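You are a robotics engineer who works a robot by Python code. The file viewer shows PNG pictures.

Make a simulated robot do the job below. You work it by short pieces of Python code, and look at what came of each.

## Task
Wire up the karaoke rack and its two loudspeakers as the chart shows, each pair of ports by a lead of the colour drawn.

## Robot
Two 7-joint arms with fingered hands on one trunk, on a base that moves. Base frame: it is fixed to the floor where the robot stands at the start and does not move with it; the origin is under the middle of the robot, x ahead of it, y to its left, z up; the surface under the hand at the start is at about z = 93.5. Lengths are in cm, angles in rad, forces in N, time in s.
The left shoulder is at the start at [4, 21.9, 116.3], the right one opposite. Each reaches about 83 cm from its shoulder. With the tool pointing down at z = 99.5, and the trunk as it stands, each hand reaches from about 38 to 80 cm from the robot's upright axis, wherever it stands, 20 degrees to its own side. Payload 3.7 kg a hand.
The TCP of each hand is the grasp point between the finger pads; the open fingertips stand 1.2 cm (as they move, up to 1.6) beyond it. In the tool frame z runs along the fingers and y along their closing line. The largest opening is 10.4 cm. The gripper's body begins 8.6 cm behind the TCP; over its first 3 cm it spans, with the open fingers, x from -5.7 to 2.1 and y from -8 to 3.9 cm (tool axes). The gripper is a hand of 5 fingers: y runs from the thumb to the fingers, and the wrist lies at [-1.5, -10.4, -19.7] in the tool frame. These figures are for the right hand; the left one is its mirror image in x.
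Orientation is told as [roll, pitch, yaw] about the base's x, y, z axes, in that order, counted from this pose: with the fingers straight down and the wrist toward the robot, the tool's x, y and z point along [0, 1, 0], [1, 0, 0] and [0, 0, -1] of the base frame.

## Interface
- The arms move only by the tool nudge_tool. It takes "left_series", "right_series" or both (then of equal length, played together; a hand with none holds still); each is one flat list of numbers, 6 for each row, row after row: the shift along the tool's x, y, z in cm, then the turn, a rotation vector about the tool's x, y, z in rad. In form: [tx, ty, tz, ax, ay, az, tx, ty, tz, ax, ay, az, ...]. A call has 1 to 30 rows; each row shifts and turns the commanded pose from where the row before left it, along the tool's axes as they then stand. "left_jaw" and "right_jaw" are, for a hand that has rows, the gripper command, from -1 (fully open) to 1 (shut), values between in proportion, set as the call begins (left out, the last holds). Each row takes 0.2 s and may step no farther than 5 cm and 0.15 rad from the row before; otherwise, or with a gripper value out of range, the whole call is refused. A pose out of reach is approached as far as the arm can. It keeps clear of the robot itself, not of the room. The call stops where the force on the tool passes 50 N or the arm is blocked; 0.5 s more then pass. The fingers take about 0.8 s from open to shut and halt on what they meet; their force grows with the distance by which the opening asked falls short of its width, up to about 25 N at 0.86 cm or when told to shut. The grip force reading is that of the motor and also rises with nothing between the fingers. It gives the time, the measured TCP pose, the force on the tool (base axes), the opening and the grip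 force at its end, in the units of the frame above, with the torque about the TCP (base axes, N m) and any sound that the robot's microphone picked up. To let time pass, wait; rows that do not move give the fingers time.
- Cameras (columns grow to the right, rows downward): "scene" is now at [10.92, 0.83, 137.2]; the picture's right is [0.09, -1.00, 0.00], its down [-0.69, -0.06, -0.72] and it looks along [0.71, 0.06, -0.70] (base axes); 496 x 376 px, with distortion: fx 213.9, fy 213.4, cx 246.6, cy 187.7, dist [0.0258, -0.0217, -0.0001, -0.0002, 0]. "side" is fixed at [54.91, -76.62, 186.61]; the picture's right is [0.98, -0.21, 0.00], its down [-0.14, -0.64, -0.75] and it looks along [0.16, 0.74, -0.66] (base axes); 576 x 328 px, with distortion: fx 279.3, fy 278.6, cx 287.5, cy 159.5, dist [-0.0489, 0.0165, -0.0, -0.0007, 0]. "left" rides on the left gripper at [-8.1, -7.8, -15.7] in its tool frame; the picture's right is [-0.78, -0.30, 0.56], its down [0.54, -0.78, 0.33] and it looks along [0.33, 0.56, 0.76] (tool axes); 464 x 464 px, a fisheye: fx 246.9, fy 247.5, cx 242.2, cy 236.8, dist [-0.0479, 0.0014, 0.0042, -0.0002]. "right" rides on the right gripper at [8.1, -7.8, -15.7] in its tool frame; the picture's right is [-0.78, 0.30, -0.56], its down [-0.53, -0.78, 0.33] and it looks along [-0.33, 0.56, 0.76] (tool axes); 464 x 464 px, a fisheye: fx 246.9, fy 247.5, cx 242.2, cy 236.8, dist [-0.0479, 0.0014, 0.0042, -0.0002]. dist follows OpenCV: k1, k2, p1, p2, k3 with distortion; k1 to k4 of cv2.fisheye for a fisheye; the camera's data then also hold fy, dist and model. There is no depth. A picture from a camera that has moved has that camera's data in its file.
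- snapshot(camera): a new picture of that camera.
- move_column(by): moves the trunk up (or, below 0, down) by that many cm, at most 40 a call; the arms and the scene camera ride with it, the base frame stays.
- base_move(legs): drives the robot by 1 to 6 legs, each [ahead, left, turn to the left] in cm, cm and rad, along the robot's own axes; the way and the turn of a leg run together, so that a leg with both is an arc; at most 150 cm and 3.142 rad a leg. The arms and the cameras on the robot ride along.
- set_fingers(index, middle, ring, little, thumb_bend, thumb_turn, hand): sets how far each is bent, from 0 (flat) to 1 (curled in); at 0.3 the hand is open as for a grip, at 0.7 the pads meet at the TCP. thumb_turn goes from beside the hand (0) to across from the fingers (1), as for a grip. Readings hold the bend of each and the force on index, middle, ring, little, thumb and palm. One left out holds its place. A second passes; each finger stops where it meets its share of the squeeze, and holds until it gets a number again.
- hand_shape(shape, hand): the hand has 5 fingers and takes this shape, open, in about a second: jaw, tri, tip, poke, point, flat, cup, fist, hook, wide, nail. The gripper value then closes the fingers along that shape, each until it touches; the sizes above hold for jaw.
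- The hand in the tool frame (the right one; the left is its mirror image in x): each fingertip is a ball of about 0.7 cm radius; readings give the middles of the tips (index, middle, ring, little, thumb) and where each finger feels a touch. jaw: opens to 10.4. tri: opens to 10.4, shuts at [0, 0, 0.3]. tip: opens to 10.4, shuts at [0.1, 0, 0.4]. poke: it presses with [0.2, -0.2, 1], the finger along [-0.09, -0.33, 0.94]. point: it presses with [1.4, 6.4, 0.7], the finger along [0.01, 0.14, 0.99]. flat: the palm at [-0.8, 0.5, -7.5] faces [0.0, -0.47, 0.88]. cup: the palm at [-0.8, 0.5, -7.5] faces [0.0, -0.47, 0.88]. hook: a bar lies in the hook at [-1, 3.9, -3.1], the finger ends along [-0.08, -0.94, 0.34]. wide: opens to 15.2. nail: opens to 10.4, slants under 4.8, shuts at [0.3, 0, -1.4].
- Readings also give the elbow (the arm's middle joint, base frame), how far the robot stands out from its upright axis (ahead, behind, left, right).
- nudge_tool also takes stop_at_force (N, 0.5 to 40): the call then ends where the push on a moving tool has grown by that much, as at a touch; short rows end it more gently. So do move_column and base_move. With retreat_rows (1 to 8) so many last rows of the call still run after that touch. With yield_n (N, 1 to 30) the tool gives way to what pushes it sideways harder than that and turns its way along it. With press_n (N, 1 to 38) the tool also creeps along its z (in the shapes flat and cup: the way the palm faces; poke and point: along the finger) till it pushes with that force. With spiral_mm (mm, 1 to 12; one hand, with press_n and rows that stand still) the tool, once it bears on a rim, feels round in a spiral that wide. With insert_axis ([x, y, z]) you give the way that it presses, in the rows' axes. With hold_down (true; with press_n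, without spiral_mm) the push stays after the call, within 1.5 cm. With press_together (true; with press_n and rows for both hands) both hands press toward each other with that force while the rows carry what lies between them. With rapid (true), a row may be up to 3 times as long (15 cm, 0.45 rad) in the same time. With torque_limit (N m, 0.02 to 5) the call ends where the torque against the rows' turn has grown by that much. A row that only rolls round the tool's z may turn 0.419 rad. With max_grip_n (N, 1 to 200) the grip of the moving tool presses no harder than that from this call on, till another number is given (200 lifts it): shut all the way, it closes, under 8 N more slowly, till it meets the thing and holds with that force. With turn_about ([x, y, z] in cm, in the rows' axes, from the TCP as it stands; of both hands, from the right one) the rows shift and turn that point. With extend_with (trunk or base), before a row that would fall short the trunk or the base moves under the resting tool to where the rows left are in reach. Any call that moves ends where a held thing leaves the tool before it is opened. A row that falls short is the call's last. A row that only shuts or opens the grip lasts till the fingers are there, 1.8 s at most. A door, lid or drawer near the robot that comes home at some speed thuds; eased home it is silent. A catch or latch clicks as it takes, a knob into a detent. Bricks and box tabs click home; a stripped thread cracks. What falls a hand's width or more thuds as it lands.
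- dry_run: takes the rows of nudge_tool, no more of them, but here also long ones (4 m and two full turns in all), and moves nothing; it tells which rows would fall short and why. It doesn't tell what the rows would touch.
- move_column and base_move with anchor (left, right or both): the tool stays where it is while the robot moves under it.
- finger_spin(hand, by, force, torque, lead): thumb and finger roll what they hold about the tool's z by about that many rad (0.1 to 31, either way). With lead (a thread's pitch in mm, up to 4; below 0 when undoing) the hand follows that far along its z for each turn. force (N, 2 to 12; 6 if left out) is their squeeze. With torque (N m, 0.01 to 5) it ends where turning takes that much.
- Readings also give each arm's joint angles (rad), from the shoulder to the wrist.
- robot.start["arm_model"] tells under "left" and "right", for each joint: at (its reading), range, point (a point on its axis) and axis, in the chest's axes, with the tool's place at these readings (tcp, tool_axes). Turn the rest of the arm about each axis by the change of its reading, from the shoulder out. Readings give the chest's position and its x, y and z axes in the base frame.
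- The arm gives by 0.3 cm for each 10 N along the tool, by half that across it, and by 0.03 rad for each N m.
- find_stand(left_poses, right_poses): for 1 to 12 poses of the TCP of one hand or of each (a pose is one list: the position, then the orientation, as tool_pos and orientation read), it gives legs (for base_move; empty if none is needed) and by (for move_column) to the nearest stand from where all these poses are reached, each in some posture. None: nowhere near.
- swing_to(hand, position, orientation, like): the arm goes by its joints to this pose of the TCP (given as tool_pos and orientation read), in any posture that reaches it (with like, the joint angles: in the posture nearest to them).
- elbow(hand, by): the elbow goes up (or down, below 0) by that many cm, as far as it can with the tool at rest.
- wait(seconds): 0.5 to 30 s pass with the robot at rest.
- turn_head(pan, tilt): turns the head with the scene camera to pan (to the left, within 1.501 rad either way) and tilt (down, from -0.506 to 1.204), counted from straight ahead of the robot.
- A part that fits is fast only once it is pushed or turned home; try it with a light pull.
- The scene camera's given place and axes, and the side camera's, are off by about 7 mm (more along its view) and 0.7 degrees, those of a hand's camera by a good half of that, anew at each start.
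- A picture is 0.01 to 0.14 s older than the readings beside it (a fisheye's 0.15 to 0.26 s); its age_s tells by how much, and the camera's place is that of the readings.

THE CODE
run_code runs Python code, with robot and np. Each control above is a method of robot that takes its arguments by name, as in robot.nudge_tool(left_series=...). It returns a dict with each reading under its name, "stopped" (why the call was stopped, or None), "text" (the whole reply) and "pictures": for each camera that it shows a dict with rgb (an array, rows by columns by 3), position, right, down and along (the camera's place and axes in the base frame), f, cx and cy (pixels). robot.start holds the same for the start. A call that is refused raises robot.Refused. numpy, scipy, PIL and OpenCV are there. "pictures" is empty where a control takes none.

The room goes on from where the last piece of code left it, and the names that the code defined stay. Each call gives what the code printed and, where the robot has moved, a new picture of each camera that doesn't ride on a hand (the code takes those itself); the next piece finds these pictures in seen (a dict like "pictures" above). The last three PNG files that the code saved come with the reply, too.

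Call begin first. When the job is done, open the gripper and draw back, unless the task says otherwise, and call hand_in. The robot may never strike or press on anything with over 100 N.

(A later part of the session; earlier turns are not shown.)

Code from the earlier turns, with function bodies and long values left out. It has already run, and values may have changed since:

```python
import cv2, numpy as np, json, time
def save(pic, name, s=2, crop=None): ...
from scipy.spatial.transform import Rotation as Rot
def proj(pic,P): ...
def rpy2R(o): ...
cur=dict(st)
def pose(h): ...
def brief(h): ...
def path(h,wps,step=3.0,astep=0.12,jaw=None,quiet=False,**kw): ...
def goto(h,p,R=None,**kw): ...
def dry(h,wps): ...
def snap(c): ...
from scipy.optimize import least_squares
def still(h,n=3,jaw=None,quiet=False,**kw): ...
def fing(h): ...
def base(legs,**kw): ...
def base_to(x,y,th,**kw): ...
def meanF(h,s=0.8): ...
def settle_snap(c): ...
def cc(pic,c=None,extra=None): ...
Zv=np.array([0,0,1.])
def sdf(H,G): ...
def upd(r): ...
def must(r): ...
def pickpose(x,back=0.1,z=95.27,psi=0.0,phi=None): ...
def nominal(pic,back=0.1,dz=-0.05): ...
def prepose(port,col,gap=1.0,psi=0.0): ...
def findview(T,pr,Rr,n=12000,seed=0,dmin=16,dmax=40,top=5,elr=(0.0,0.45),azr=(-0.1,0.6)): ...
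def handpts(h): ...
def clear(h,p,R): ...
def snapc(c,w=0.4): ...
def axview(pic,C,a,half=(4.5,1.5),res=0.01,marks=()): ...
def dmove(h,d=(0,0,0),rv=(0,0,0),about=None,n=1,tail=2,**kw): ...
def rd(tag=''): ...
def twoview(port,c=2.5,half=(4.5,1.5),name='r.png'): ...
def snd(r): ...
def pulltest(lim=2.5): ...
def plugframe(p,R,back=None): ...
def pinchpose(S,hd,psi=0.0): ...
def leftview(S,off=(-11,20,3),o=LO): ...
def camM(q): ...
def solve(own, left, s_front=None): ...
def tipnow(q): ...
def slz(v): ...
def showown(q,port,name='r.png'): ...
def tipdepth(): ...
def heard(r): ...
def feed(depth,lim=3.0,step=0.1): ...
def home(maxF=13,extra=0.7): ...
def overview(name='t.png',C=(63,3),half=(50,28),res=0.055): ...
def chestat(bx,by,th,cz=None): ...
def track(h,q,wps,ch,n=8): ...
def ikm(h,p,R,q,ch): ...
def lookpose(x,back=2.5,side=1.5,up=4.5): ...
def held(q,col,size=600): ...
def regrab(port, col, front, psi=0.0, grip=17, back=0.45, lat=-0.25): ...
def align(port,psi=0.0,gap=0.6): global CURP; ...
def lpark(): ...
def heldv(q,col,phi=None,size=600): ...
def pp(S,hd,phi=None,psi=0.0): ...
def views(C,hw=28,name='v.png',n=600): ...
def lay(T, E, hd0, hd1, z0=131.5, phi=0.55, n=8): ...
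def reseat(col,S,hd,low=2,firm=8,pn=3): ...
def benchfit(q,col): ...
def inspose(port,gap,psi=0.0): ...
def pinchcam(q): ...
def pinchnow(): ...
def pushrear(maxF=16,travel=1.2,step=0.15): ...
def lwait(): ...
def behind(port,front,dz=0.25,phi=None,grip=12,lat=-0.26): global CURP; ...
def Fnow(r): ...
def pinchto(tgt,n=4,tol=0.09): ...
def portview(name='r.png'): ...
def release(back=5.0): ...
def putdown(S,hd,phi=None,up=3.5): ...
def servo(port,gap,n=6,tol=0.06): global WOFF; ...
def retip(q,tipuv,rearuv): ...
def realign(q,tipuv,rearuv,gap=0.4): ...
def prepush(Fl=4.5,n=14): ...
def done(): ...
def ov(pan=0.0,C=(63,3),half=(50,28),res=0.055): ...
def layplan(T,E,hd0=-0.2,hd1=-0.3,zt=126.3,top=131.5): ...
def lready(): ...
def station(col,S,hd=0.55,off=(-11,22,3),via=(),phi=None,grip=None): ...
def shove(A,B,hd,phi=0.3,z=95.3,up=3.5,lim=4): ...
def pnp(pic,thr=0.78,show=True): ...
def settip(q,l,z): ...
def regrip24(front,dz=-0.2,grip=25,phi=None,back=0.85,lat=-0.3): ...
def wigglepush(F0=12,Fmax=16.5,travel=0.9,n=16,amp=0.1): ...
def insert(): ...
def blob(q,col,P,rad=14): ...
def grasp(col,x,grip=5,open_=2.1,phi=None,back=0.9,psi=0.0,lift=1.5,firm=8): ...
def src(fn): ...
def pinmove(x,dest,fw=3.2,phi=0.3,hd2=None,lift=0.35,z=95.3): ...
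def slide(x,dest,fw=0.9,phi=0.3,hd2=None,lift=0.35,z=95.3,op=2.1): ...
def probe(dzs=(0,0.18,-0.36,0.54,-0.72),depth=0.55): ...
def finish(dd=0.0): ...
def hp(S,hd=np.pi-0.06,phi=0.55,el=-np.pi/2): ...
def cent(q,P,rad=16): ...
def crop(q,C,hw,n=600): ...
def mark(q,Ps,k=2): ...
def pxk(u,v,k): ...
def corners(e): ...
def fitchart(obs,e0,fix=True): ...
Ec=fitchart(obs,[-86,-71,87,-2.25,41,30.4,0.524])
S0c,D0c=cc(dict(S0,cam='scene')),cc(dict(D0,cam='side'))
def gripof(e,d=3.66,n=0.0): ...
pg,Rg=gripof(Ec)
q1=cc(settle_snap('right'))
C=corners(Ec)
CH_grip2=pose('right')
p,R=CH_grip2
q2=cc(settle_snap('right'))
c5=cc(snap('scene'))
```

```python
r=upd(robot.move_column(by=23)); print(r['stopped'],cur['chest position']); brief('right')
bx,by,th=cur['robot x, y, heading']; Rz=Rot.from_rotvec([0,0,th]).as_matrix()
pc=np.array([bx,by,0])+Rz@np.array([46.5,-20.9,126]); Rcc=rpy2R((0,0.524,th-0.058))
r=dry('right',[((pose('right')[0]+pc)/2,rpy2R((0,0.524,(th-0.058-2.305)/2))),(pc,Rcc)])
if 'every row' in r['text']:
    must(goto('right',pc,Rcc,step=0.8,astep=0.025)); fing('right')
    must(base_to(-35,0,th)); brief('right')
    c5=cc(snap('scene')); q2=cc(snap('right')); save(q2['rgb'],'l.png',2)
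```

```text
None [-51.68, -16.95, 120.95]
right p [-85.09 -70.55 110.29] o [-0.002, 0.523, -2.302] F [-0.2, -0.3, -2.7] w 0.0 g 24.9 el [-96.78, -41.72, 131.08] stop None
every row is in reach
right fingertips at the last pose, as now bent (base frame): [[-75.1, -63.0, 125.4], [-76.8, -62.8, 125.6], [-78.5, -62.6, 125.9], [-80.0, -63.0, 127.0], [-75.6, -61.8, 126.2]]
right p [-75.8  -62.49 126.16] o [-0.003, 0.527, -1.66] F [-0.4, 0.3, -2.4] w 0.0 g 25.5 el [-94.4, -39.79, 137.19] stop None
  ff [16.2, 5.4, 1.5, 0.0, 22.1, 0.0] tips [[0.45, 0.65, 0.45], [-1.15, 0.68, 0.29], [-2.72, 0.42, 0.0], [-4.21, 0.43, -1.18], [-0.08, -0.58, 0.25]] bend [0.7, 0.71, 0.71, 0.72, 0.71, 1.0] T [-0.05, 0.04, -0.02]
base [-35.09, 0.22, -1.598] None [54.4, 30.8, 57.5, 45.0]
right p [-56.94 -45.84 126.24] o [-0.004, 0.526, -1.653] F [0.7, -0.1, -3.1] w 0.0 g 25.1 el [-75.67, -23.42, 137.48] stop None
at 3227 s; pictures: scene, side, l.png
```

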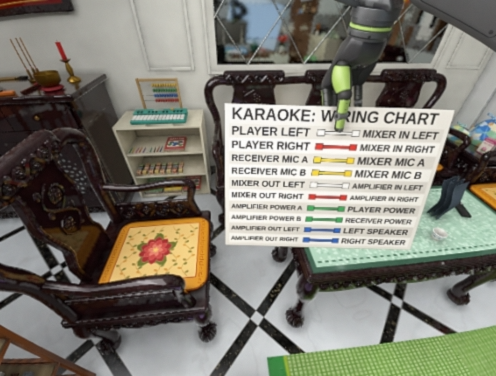

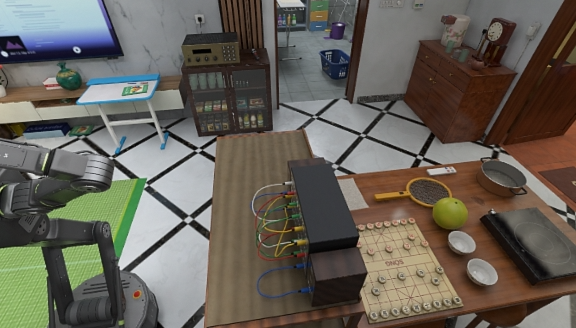

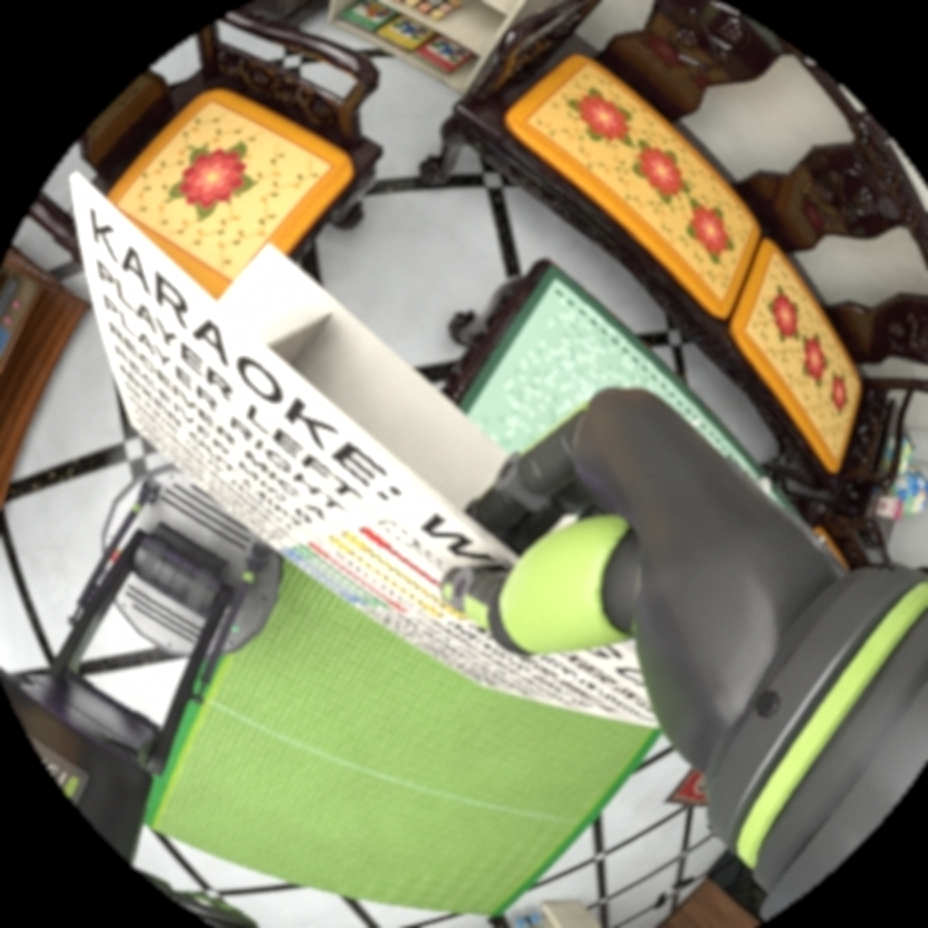

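```python
must(base([[0,0,0.8]])); brief('right')
upd(robot.turn_head(pan=-0.2,tilt=0.75)); c1=snap('scene')
must(base_to(-35,0,0.0)); brief('right')
must(base_to(-4,0,0.0)); brief('right'); fing('right')
upd(robot.turn_head(pan=-0.3,tilt=0.7)); upd(robot.wait(seconds=1))
c6=cc(snap('scene')); d6=cc(snap('side')); r6=cc(snap('right'))
save(mark(c6,[],2.6),'s.png',1); save(mark(d6,[],3),'d.png',1); save(mark(r6,[],2),'l.png',1)
```

```text
base [-35.1, 0.07, -0.78] None [54.6, 30.2, 57.0, 46.2]
right p [-16.62 -47.44 126.17] o [-0.001, 0.527, -0.842] F [0.2, 0.5, -2.8] w 0.0 g 25.1 el [-46.11, -45.23, 137.68] stop None
base [-35.13, 0.12, 0.016] None [54.6, 29.7, 56.6, 47.1]
right p [ 11.94 -20.06 126.19] o [-0.001, 0.527, -0.045] F [0.6, -0.7, -3.1] w 0.0 g 25.1 el [-10.15, -39.19, 138.51] stop None
base [-4.22, 0.3, 0.005] None [54.4, 30.8, 56.5, 46.1]
right p [ 42.21 -20.79 125.97] o [-0.003, 0.528, -0.055] F [0.6, 0.0, -2.8] w 0.0 g 25.1 el [20.97, -38.83, 138.19] stop None
  ff [15.5, 4.0, 2.6, 0.0, 21.3, 0.0] tips [[0.59, 0.59, 0.25], [-1.12, 0.55, 0.29], [-2.85, 0.25, 0.03], [-4.22, 0.37, -1.2], [-0.08, -0.58, 0.25]] bend [0.7, 0.71, 0.71, 0.72, 0.71, 1.0] T [0.03, -0.06, 0.02]
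at 3239 s; pictures: scene, side, s.png, d.png, l.png
```

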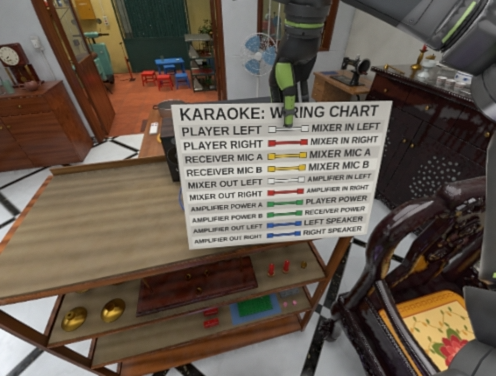

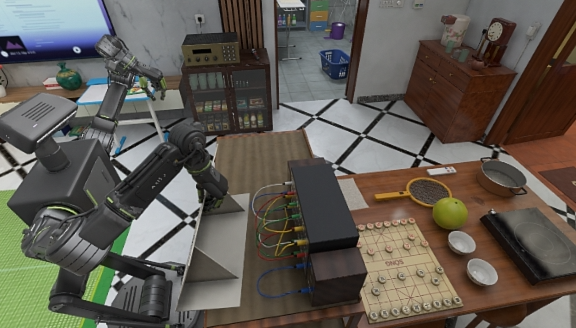

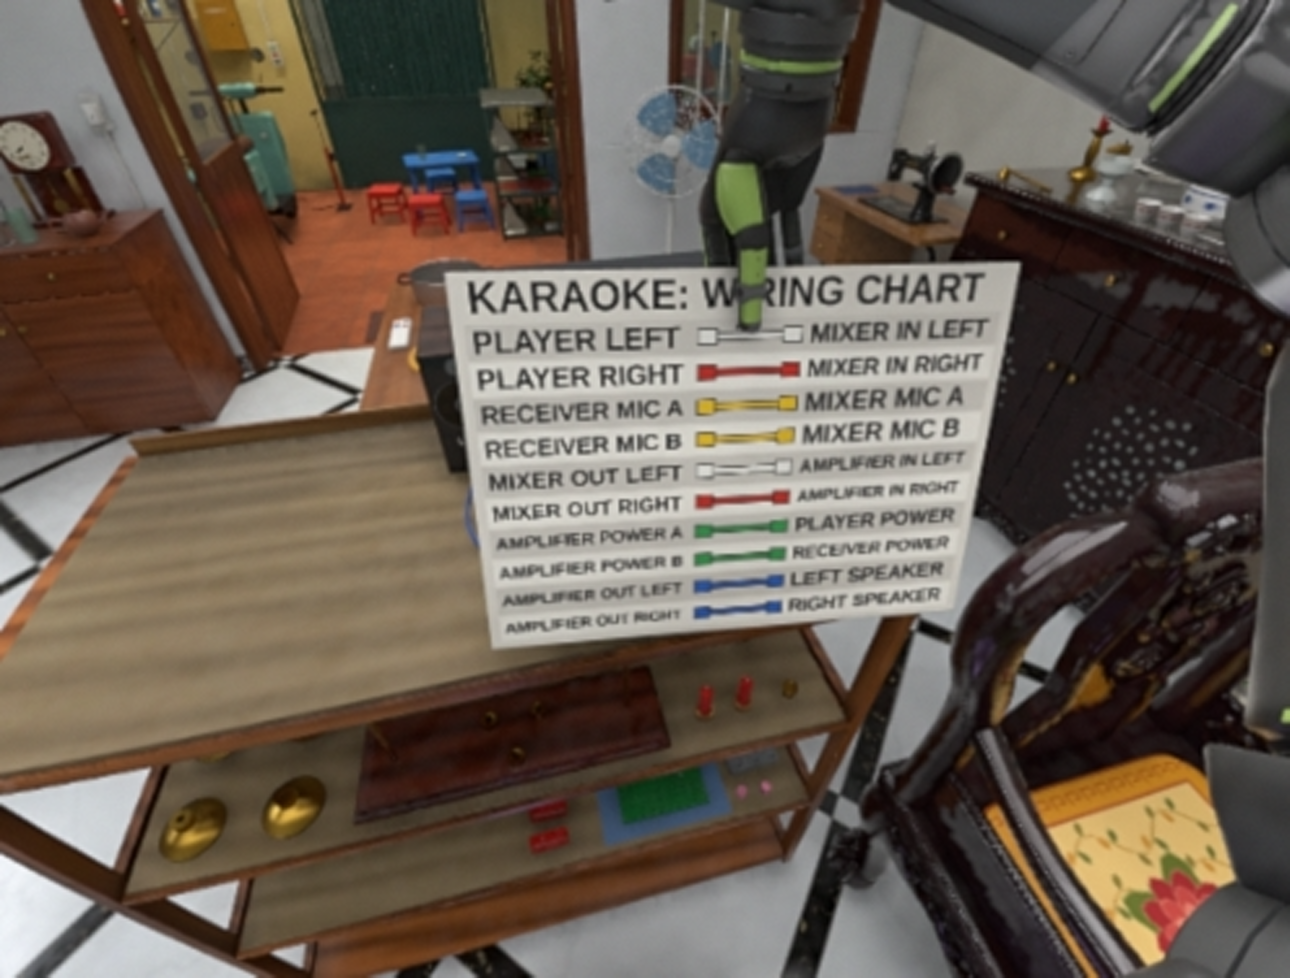

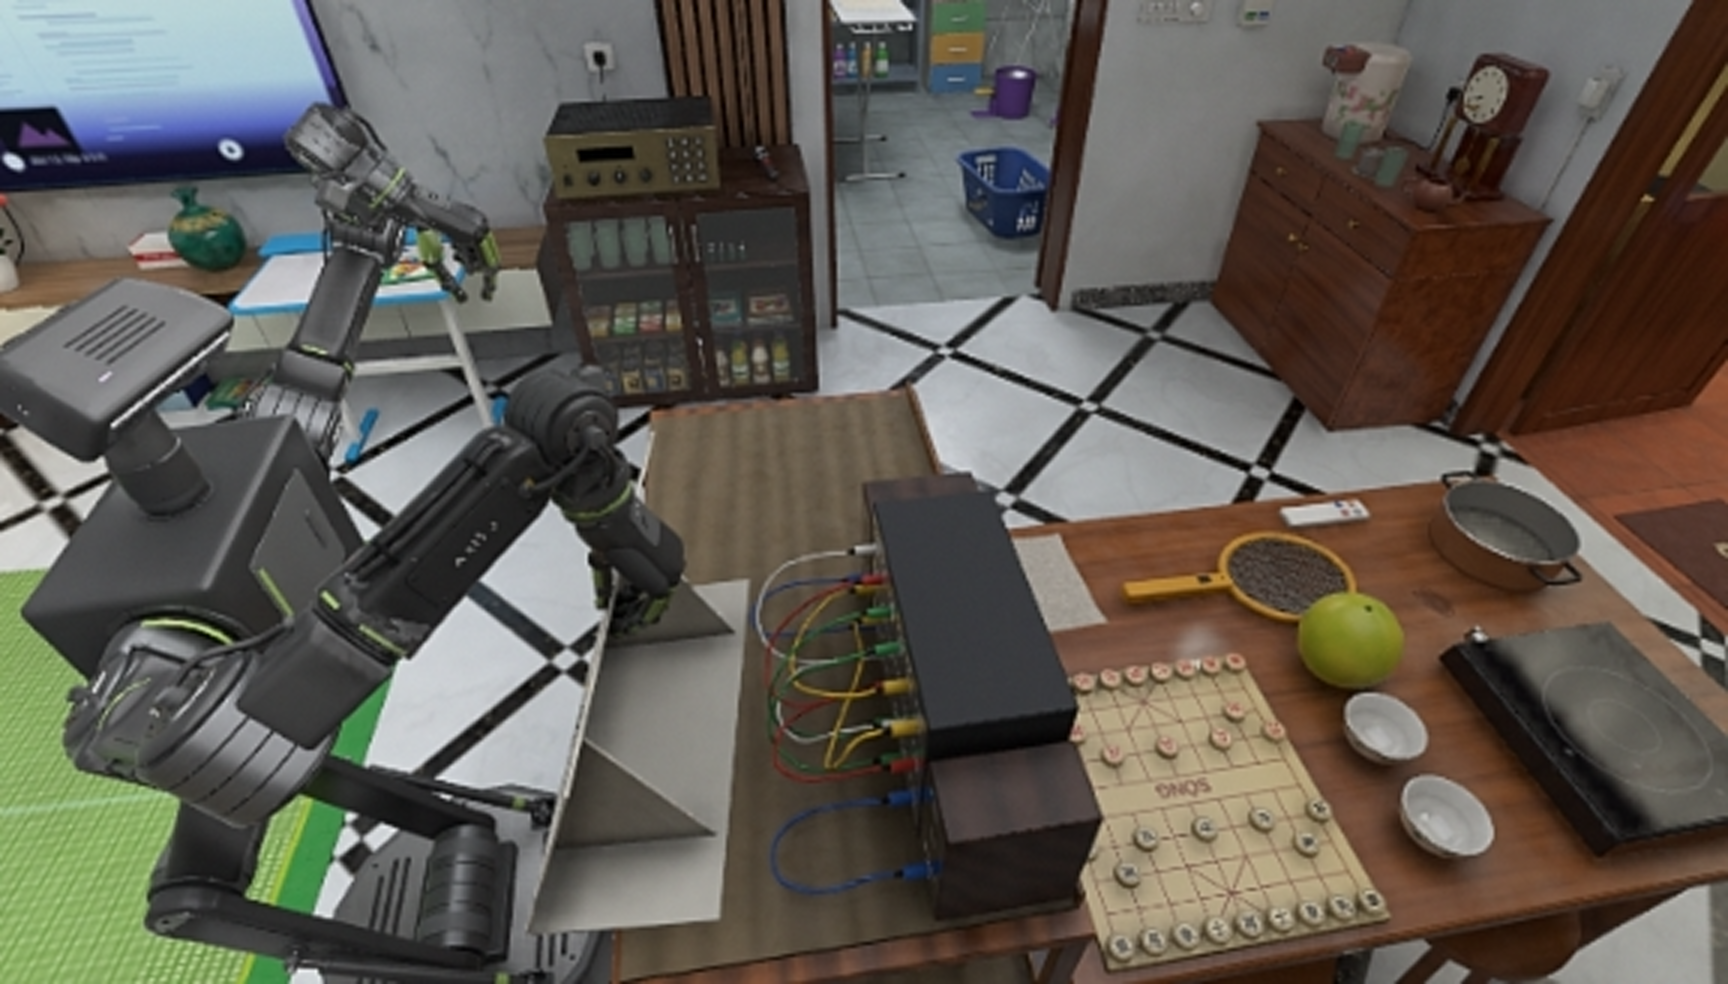

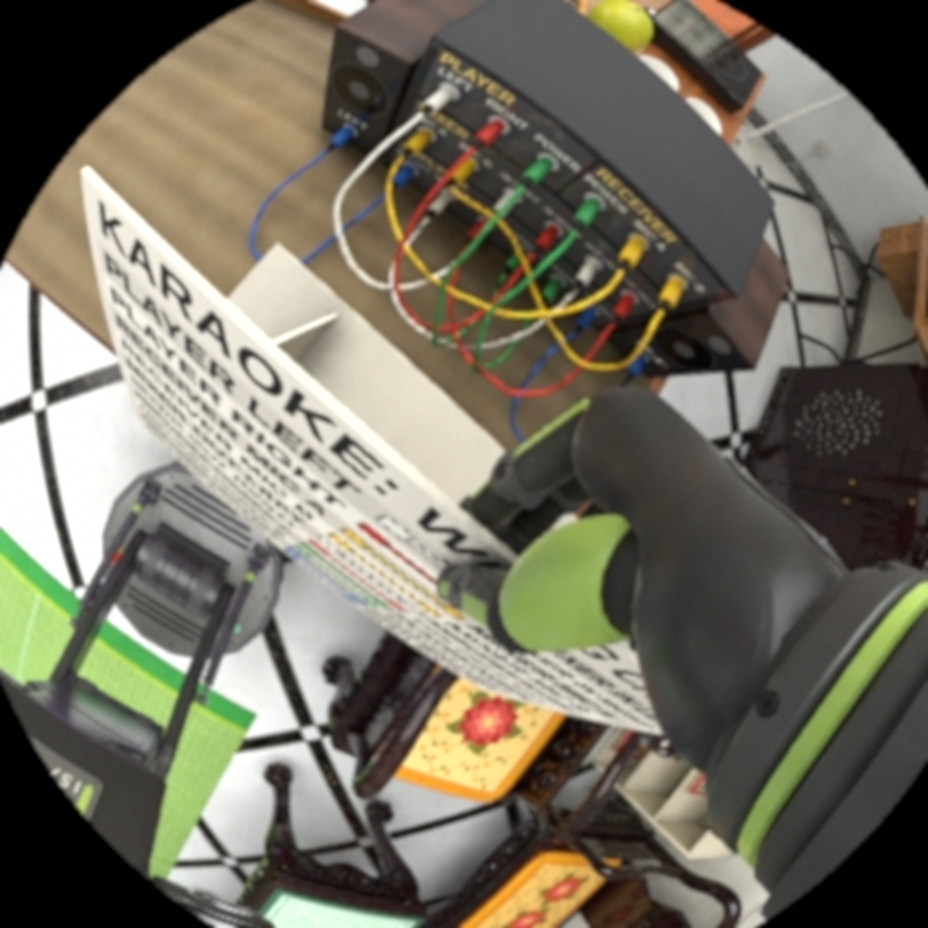

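```python
def chartpts(e,W=41.8,Hh=30.05,D=19.2,t=0.524):
    R=Rot.from_euler('xyz',e[3:6]).as_matrix(); dn=np.array([-np.sin(t),0,-np.cos(t)])*Hh; l=np.array([0,W/2,0]); f=np.array([D,0,0])
    return {k:np.array(e[:3])+R@v for k,v in dict(TL=l,TR=-l,BL=l+dn,BR=-l+dn,PL=l+dn+f,PR=-l+dn+f,C=dn+f/2).items()}
def fit6(obs,e0):
    def f(e):
        C=chartpts(e); return np.ravel([proj(q,C[n])-np.array(pxk(u,v,k)) for q,k,n,u,v in obs])
    s=least_squares(f,e0); print('chart',np.round(s.x,3).tolist(),'res',np.round(s.fun,1).tolist()); return s.x
Eh=fit6([(c6,2.6,'TL',444,272),(c6,2.6,'TR',1020,262),(c6,2.6,'BL',493,648),(c6,2.6,'BR',953,610),(d6,3,'BR',529,932),(d6,3,'PR',720,919),(d6,3,'PL',749,579),(r6,2,'TL',81,170),(r6,2,'BL',133,422),(r6,2,'PL',275,245)],[44,-21,129,0,-0.1,-0.1])
print({k:np.round(v,1).tolist() for k,v in chartpts(Eh).items()})
E06=fit6([(S0c,2.4,'TL',667,218),(S0c,2.4,'BL',635,537),(S0c,2.4,'BR',1089,593),(D0c,2.6,'TR',672,706),(D0c,2.6,'BL',570,545),(D0c,2.6,'BR',557,832),(D0c,2.6,'PR',721,811),(D0c,2.6,'PL',692,539)],[55.3,-21.2,121,0,0,-0.06])
print({k:np.round(v,1).tolist() for k,v in chartpts(E06).items()})
pH,RH=pose('right')
```

```text
chart [43.527, -21.037, 129.16, 0.022, -0.146, -0.179] res [2.2, 0.5, -1.5, -0.2, 1.7, -0.4, 0.3, -0.7, -1.8, 0.1, -1.5, -0.6, -1.0, 1.5, -0.3, 0.3, 0.0, -1.2, -1.4, -2.4]
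{'TL': [47.2, -0.5, 129.6], 'TR': [39.9, -41.6, 128.7], 'BL': [36.4, 2.1, 101.7], 'BR': [29.1, -39.1, 100.8], 'PL': [55.1, -1.3, 104.5], 'PR': [47.7, -42.4, 103.6], 'C': [42.1, -20.2, 102.6]}
chart [56.114, -21.642, 120.856, -0.006, 0.016, -0.066] res [0.1, -0.2, -0.1, -1.0, -0.4, -0.5, 0.1, 0.4, -0.2, 2.7, -0.5, -0.3, -0.7, -0.8, -0.7, 0.4]
{'TL': [57.5, -0.8, 120.7], 'TR': [54.7, -42.5, 121.0], 'BL': [42.1, 0.1, 95.0], 'BR': [39.3, -41.6, 95.2], 'PL': [61.2, -1.2, 94.7], 'PR': [58.5, -42.9, 94.9], 'C': [50.3, -21.4, 94.9]}
at 3239 s; pictures: none, as the robot has not moved
```

```python
yw=-0.062; f_=np.array([np.cos(yw),np.sin(yw),0]); l_=np.array([-np.sin(yw),np.cos(yw),0]); F0=np.array([40.7,-20.75,95.1])
Rh=rpy2R((0,0.524,0.058))
def hang(shift,z): p=F0+f_*(shift+9.72)-l_*0.4; p[2]=z; return p,Rh
wps=[hang(-10,126),hang(-10,121.0),hang(-7,120.8)]
r=dry('right',wps+[(F0*[1,1,0]+f_*6.2+Zv*117.9,rpy2R((0,0.524,0.035))),(F0*[1,1,0]+f_*11.2+Zv*117.9,rpy2R((0,0.524,0.035)))])
if 'every row' in r['text']:
    must(path('right',wps,step=0.5,astep=0.02)); print(meanF('right'))
    d7=cc(snap('side')); r7=cc(snap('right'))
    save(np.hstack([crop(d7,(50,-21,100),32,900),cv2.resize(r7['rgb'],(900,900),interpolation=cv2.INTER_CUBIC)]),'d.png',1)
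```

```text
every row is in reach
right fingertips at the last pose, as now bent (base frame): [[52.1, -20.7, 117.5], [52.2, -22.5, 117.6], [52.2, -24.2, 118.0], [52.8, -25.6, 119.1], [51.1, -21.3, 118.2]]
right p [ 43.23 -21.3  121.13] o [-0.002, 0.521, 0.056] F [-0.7, -0.1, -3.3] w 0.0 g 25.1 el [21.71, -39.99, 135.83] stop None
[-0.32 -0.04 -2.41]
at 3245 s; pictures: scene, side, d.png
```

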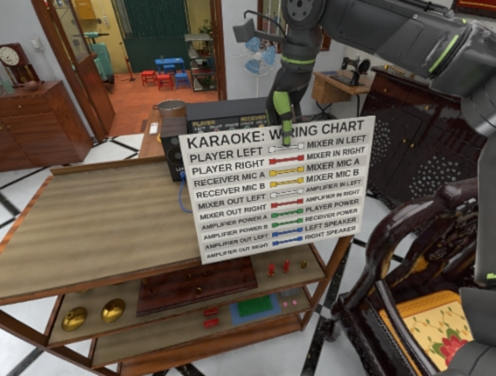

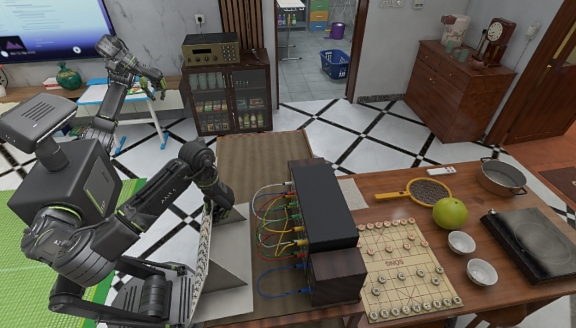

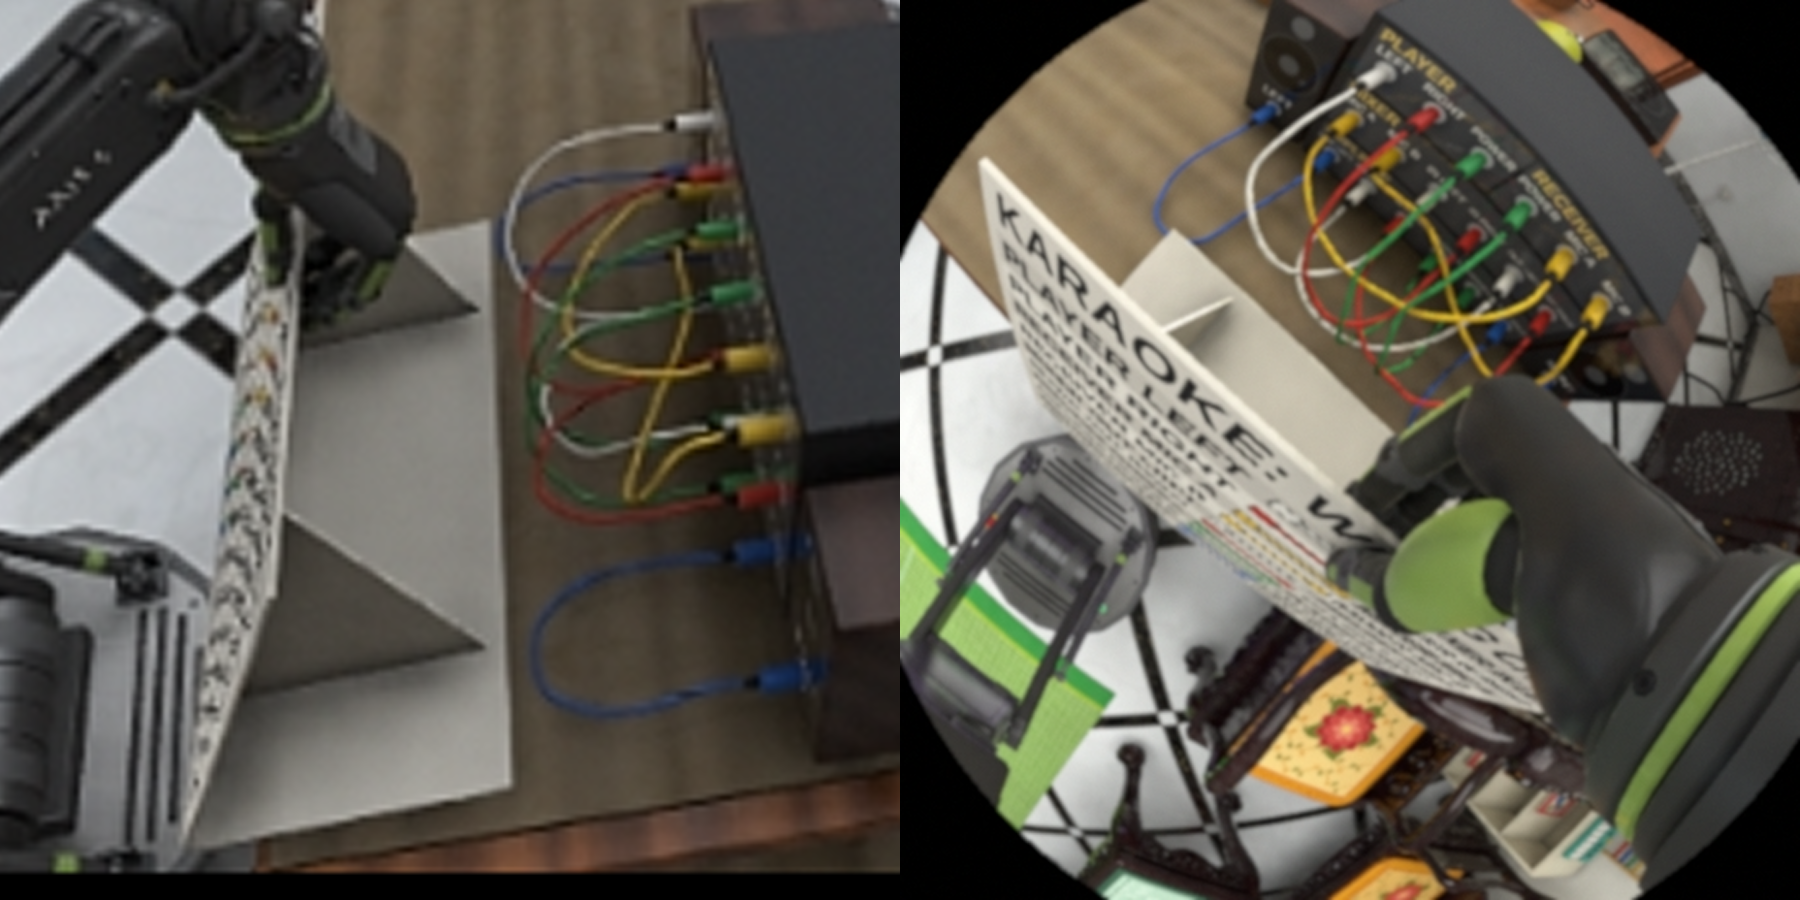

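```python
for z in np.arange(120.4,118.6,-0.3):
    goto('right',*hang(-7,z),step=0.2,stop_at_force=4,quiet=True); F=meanF('right',1.0); print(pose('right')[0],F,cur['right_torque'])
    if F[2]>-1.6: break
d7=cc(snap('side')); r7=cc(snap('right'))
save(np.hstack([crop(d7,(50,-21,100),32,900),cv2.resize(r7['rgb'],(900,900),interpolation=cv2.INTER_CUBIC)]),'d.png',1)
```

```text
[ 43.35 -21.31 120.53] [-0.23  0.11 -2.93] [-0.05, -0.07, -0.01]
[ 43.51 -21.28 119.98] [ 0.08 -0.09 -3.08] [0.0, -0.04, 0.02]
[ 43.3  -21.43 119.9 ] [ 0.03  0.06 -2.46] [-0.01, -0.08, 0.02]
[ 43.34 -21.3  119.42] [ 0.   -0.2  -2.41] [0.02, 0.0, -0.02]
[ 43.44 -21.22 119.17] [-0.12  0.07 -2.57] [0.06, -0.05, 0.0]
[ 43.32 -21.36 119.02] [ 0.19  0.09 -1.14] [0.0, -0.07, 0.0]
at 3257 s; pictures: scene, side, d.png
```

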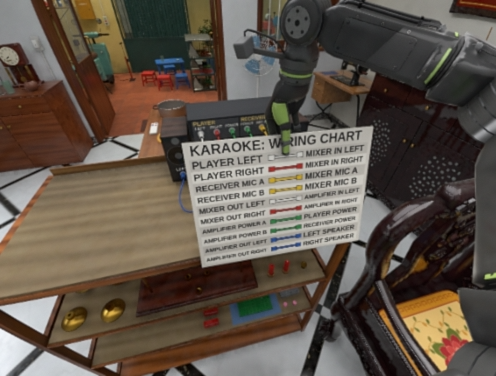

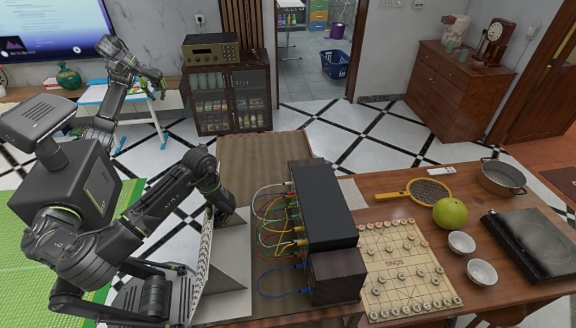

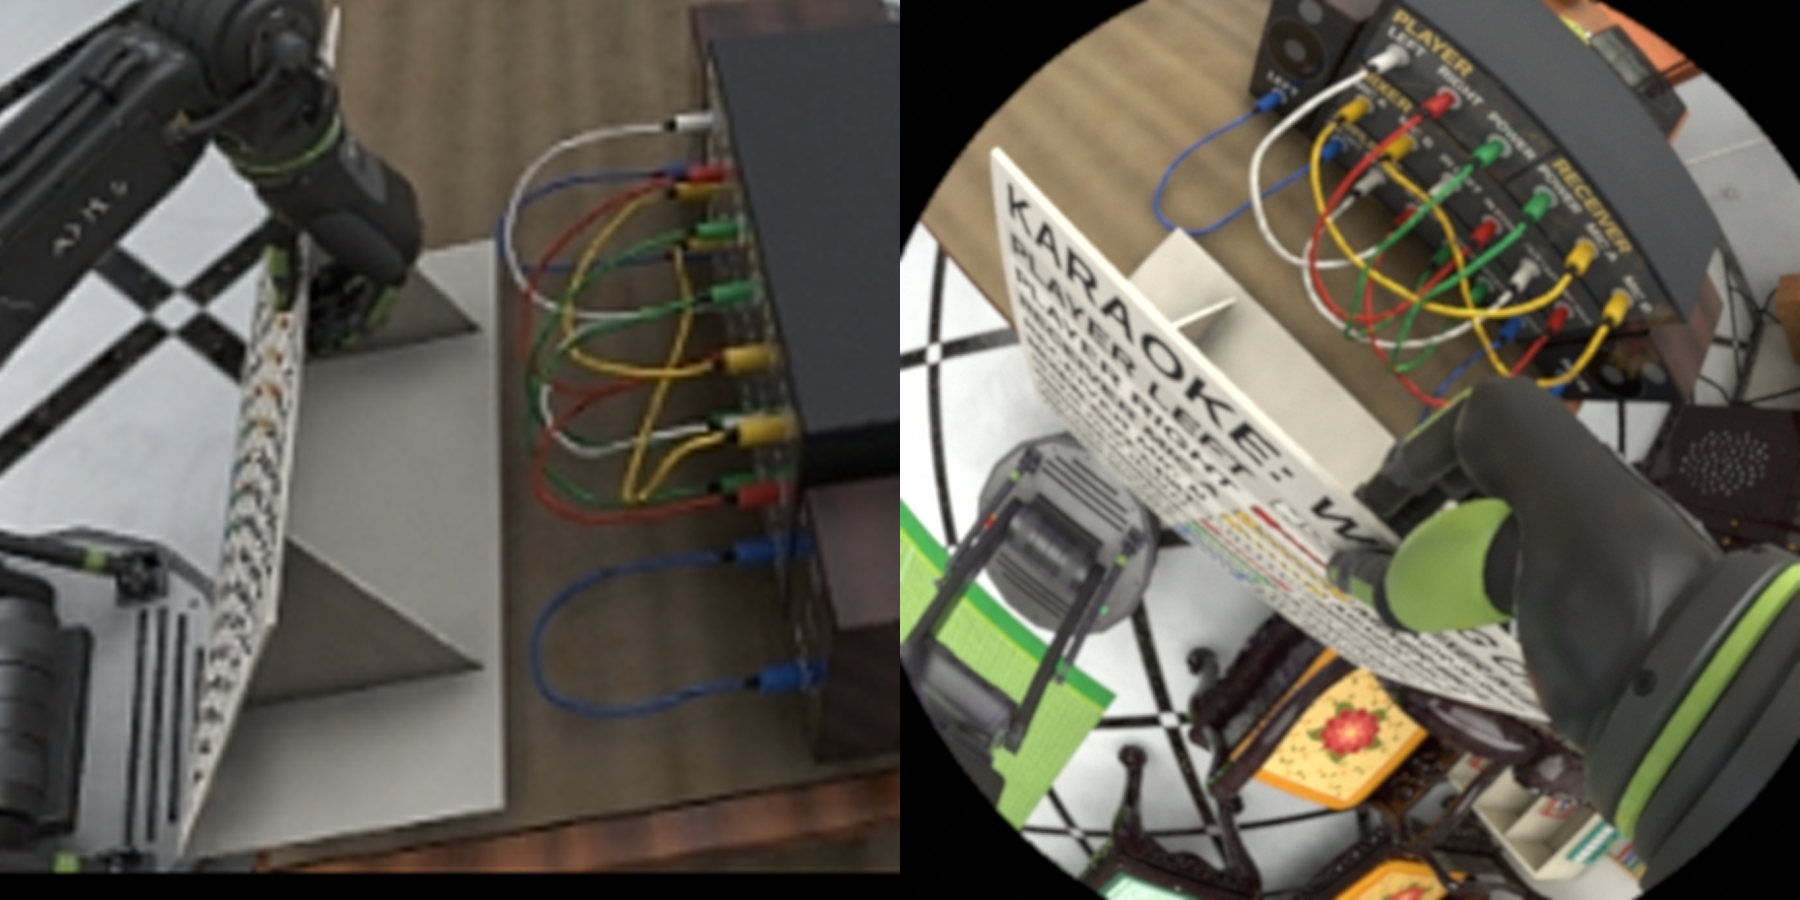

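```python
p0,_=pose('right'); piv=p0-f_*6.25; piv[2]=94.5; hh=p0[2]-94.5
for a in np.linspace(0.025,0.15,6):
    p=piv+f_*(6.25*np.cos(a)+hh*np.sin(a))+Zv*(hh*np.cos(a)-6.25*np.sin(a))
    r=goto('right',p,rpy2R((0,0.524,0.058-a*0.1)),step=0.25,stop_at_force=5,quiet=True); F=meanF('right',0.8); print(round(a,3),pose('right')[0],F,r['stopped'] and 'stop')
c7=cc(snap('scene')); d7=cc(snap('side')); r7=cc(snap('right'))
save(np.hstack([crop(d7,(50,-21,100),32,900),cv2.resize(r7['rgb'],(900,900),interpolation=cv2.INTER_CUBIC)]),'d.png',1)
save(mark(d7,[],3),'d3.png',1); save(mark(c7,[],2.6),'s.png',1)
```

```text
0.025 [ 43.92 -21.36 118.89] [ 0.71 -0.34  0.84] None
0.05 [ 44.56 -21.4  118.71] [ 0.1   0.1  -0.92] None
0.075 [ 45.3  -21.64 118.44] [0.73 0.26 1.27] None
0.1 [ 45.57 -21.45 118.28] [ 0.43 -1.17  0.73] None
0.125 [ 46.46 -21.39 117.95] [ 0.47  0.17 -0.3 ] None
0.15 [ 46.78 -21.74 117.94] [ 0.18  0.45 -0.61] None
at 3268 s; pictures: scene, side, d.png, d3.png, s.png
```

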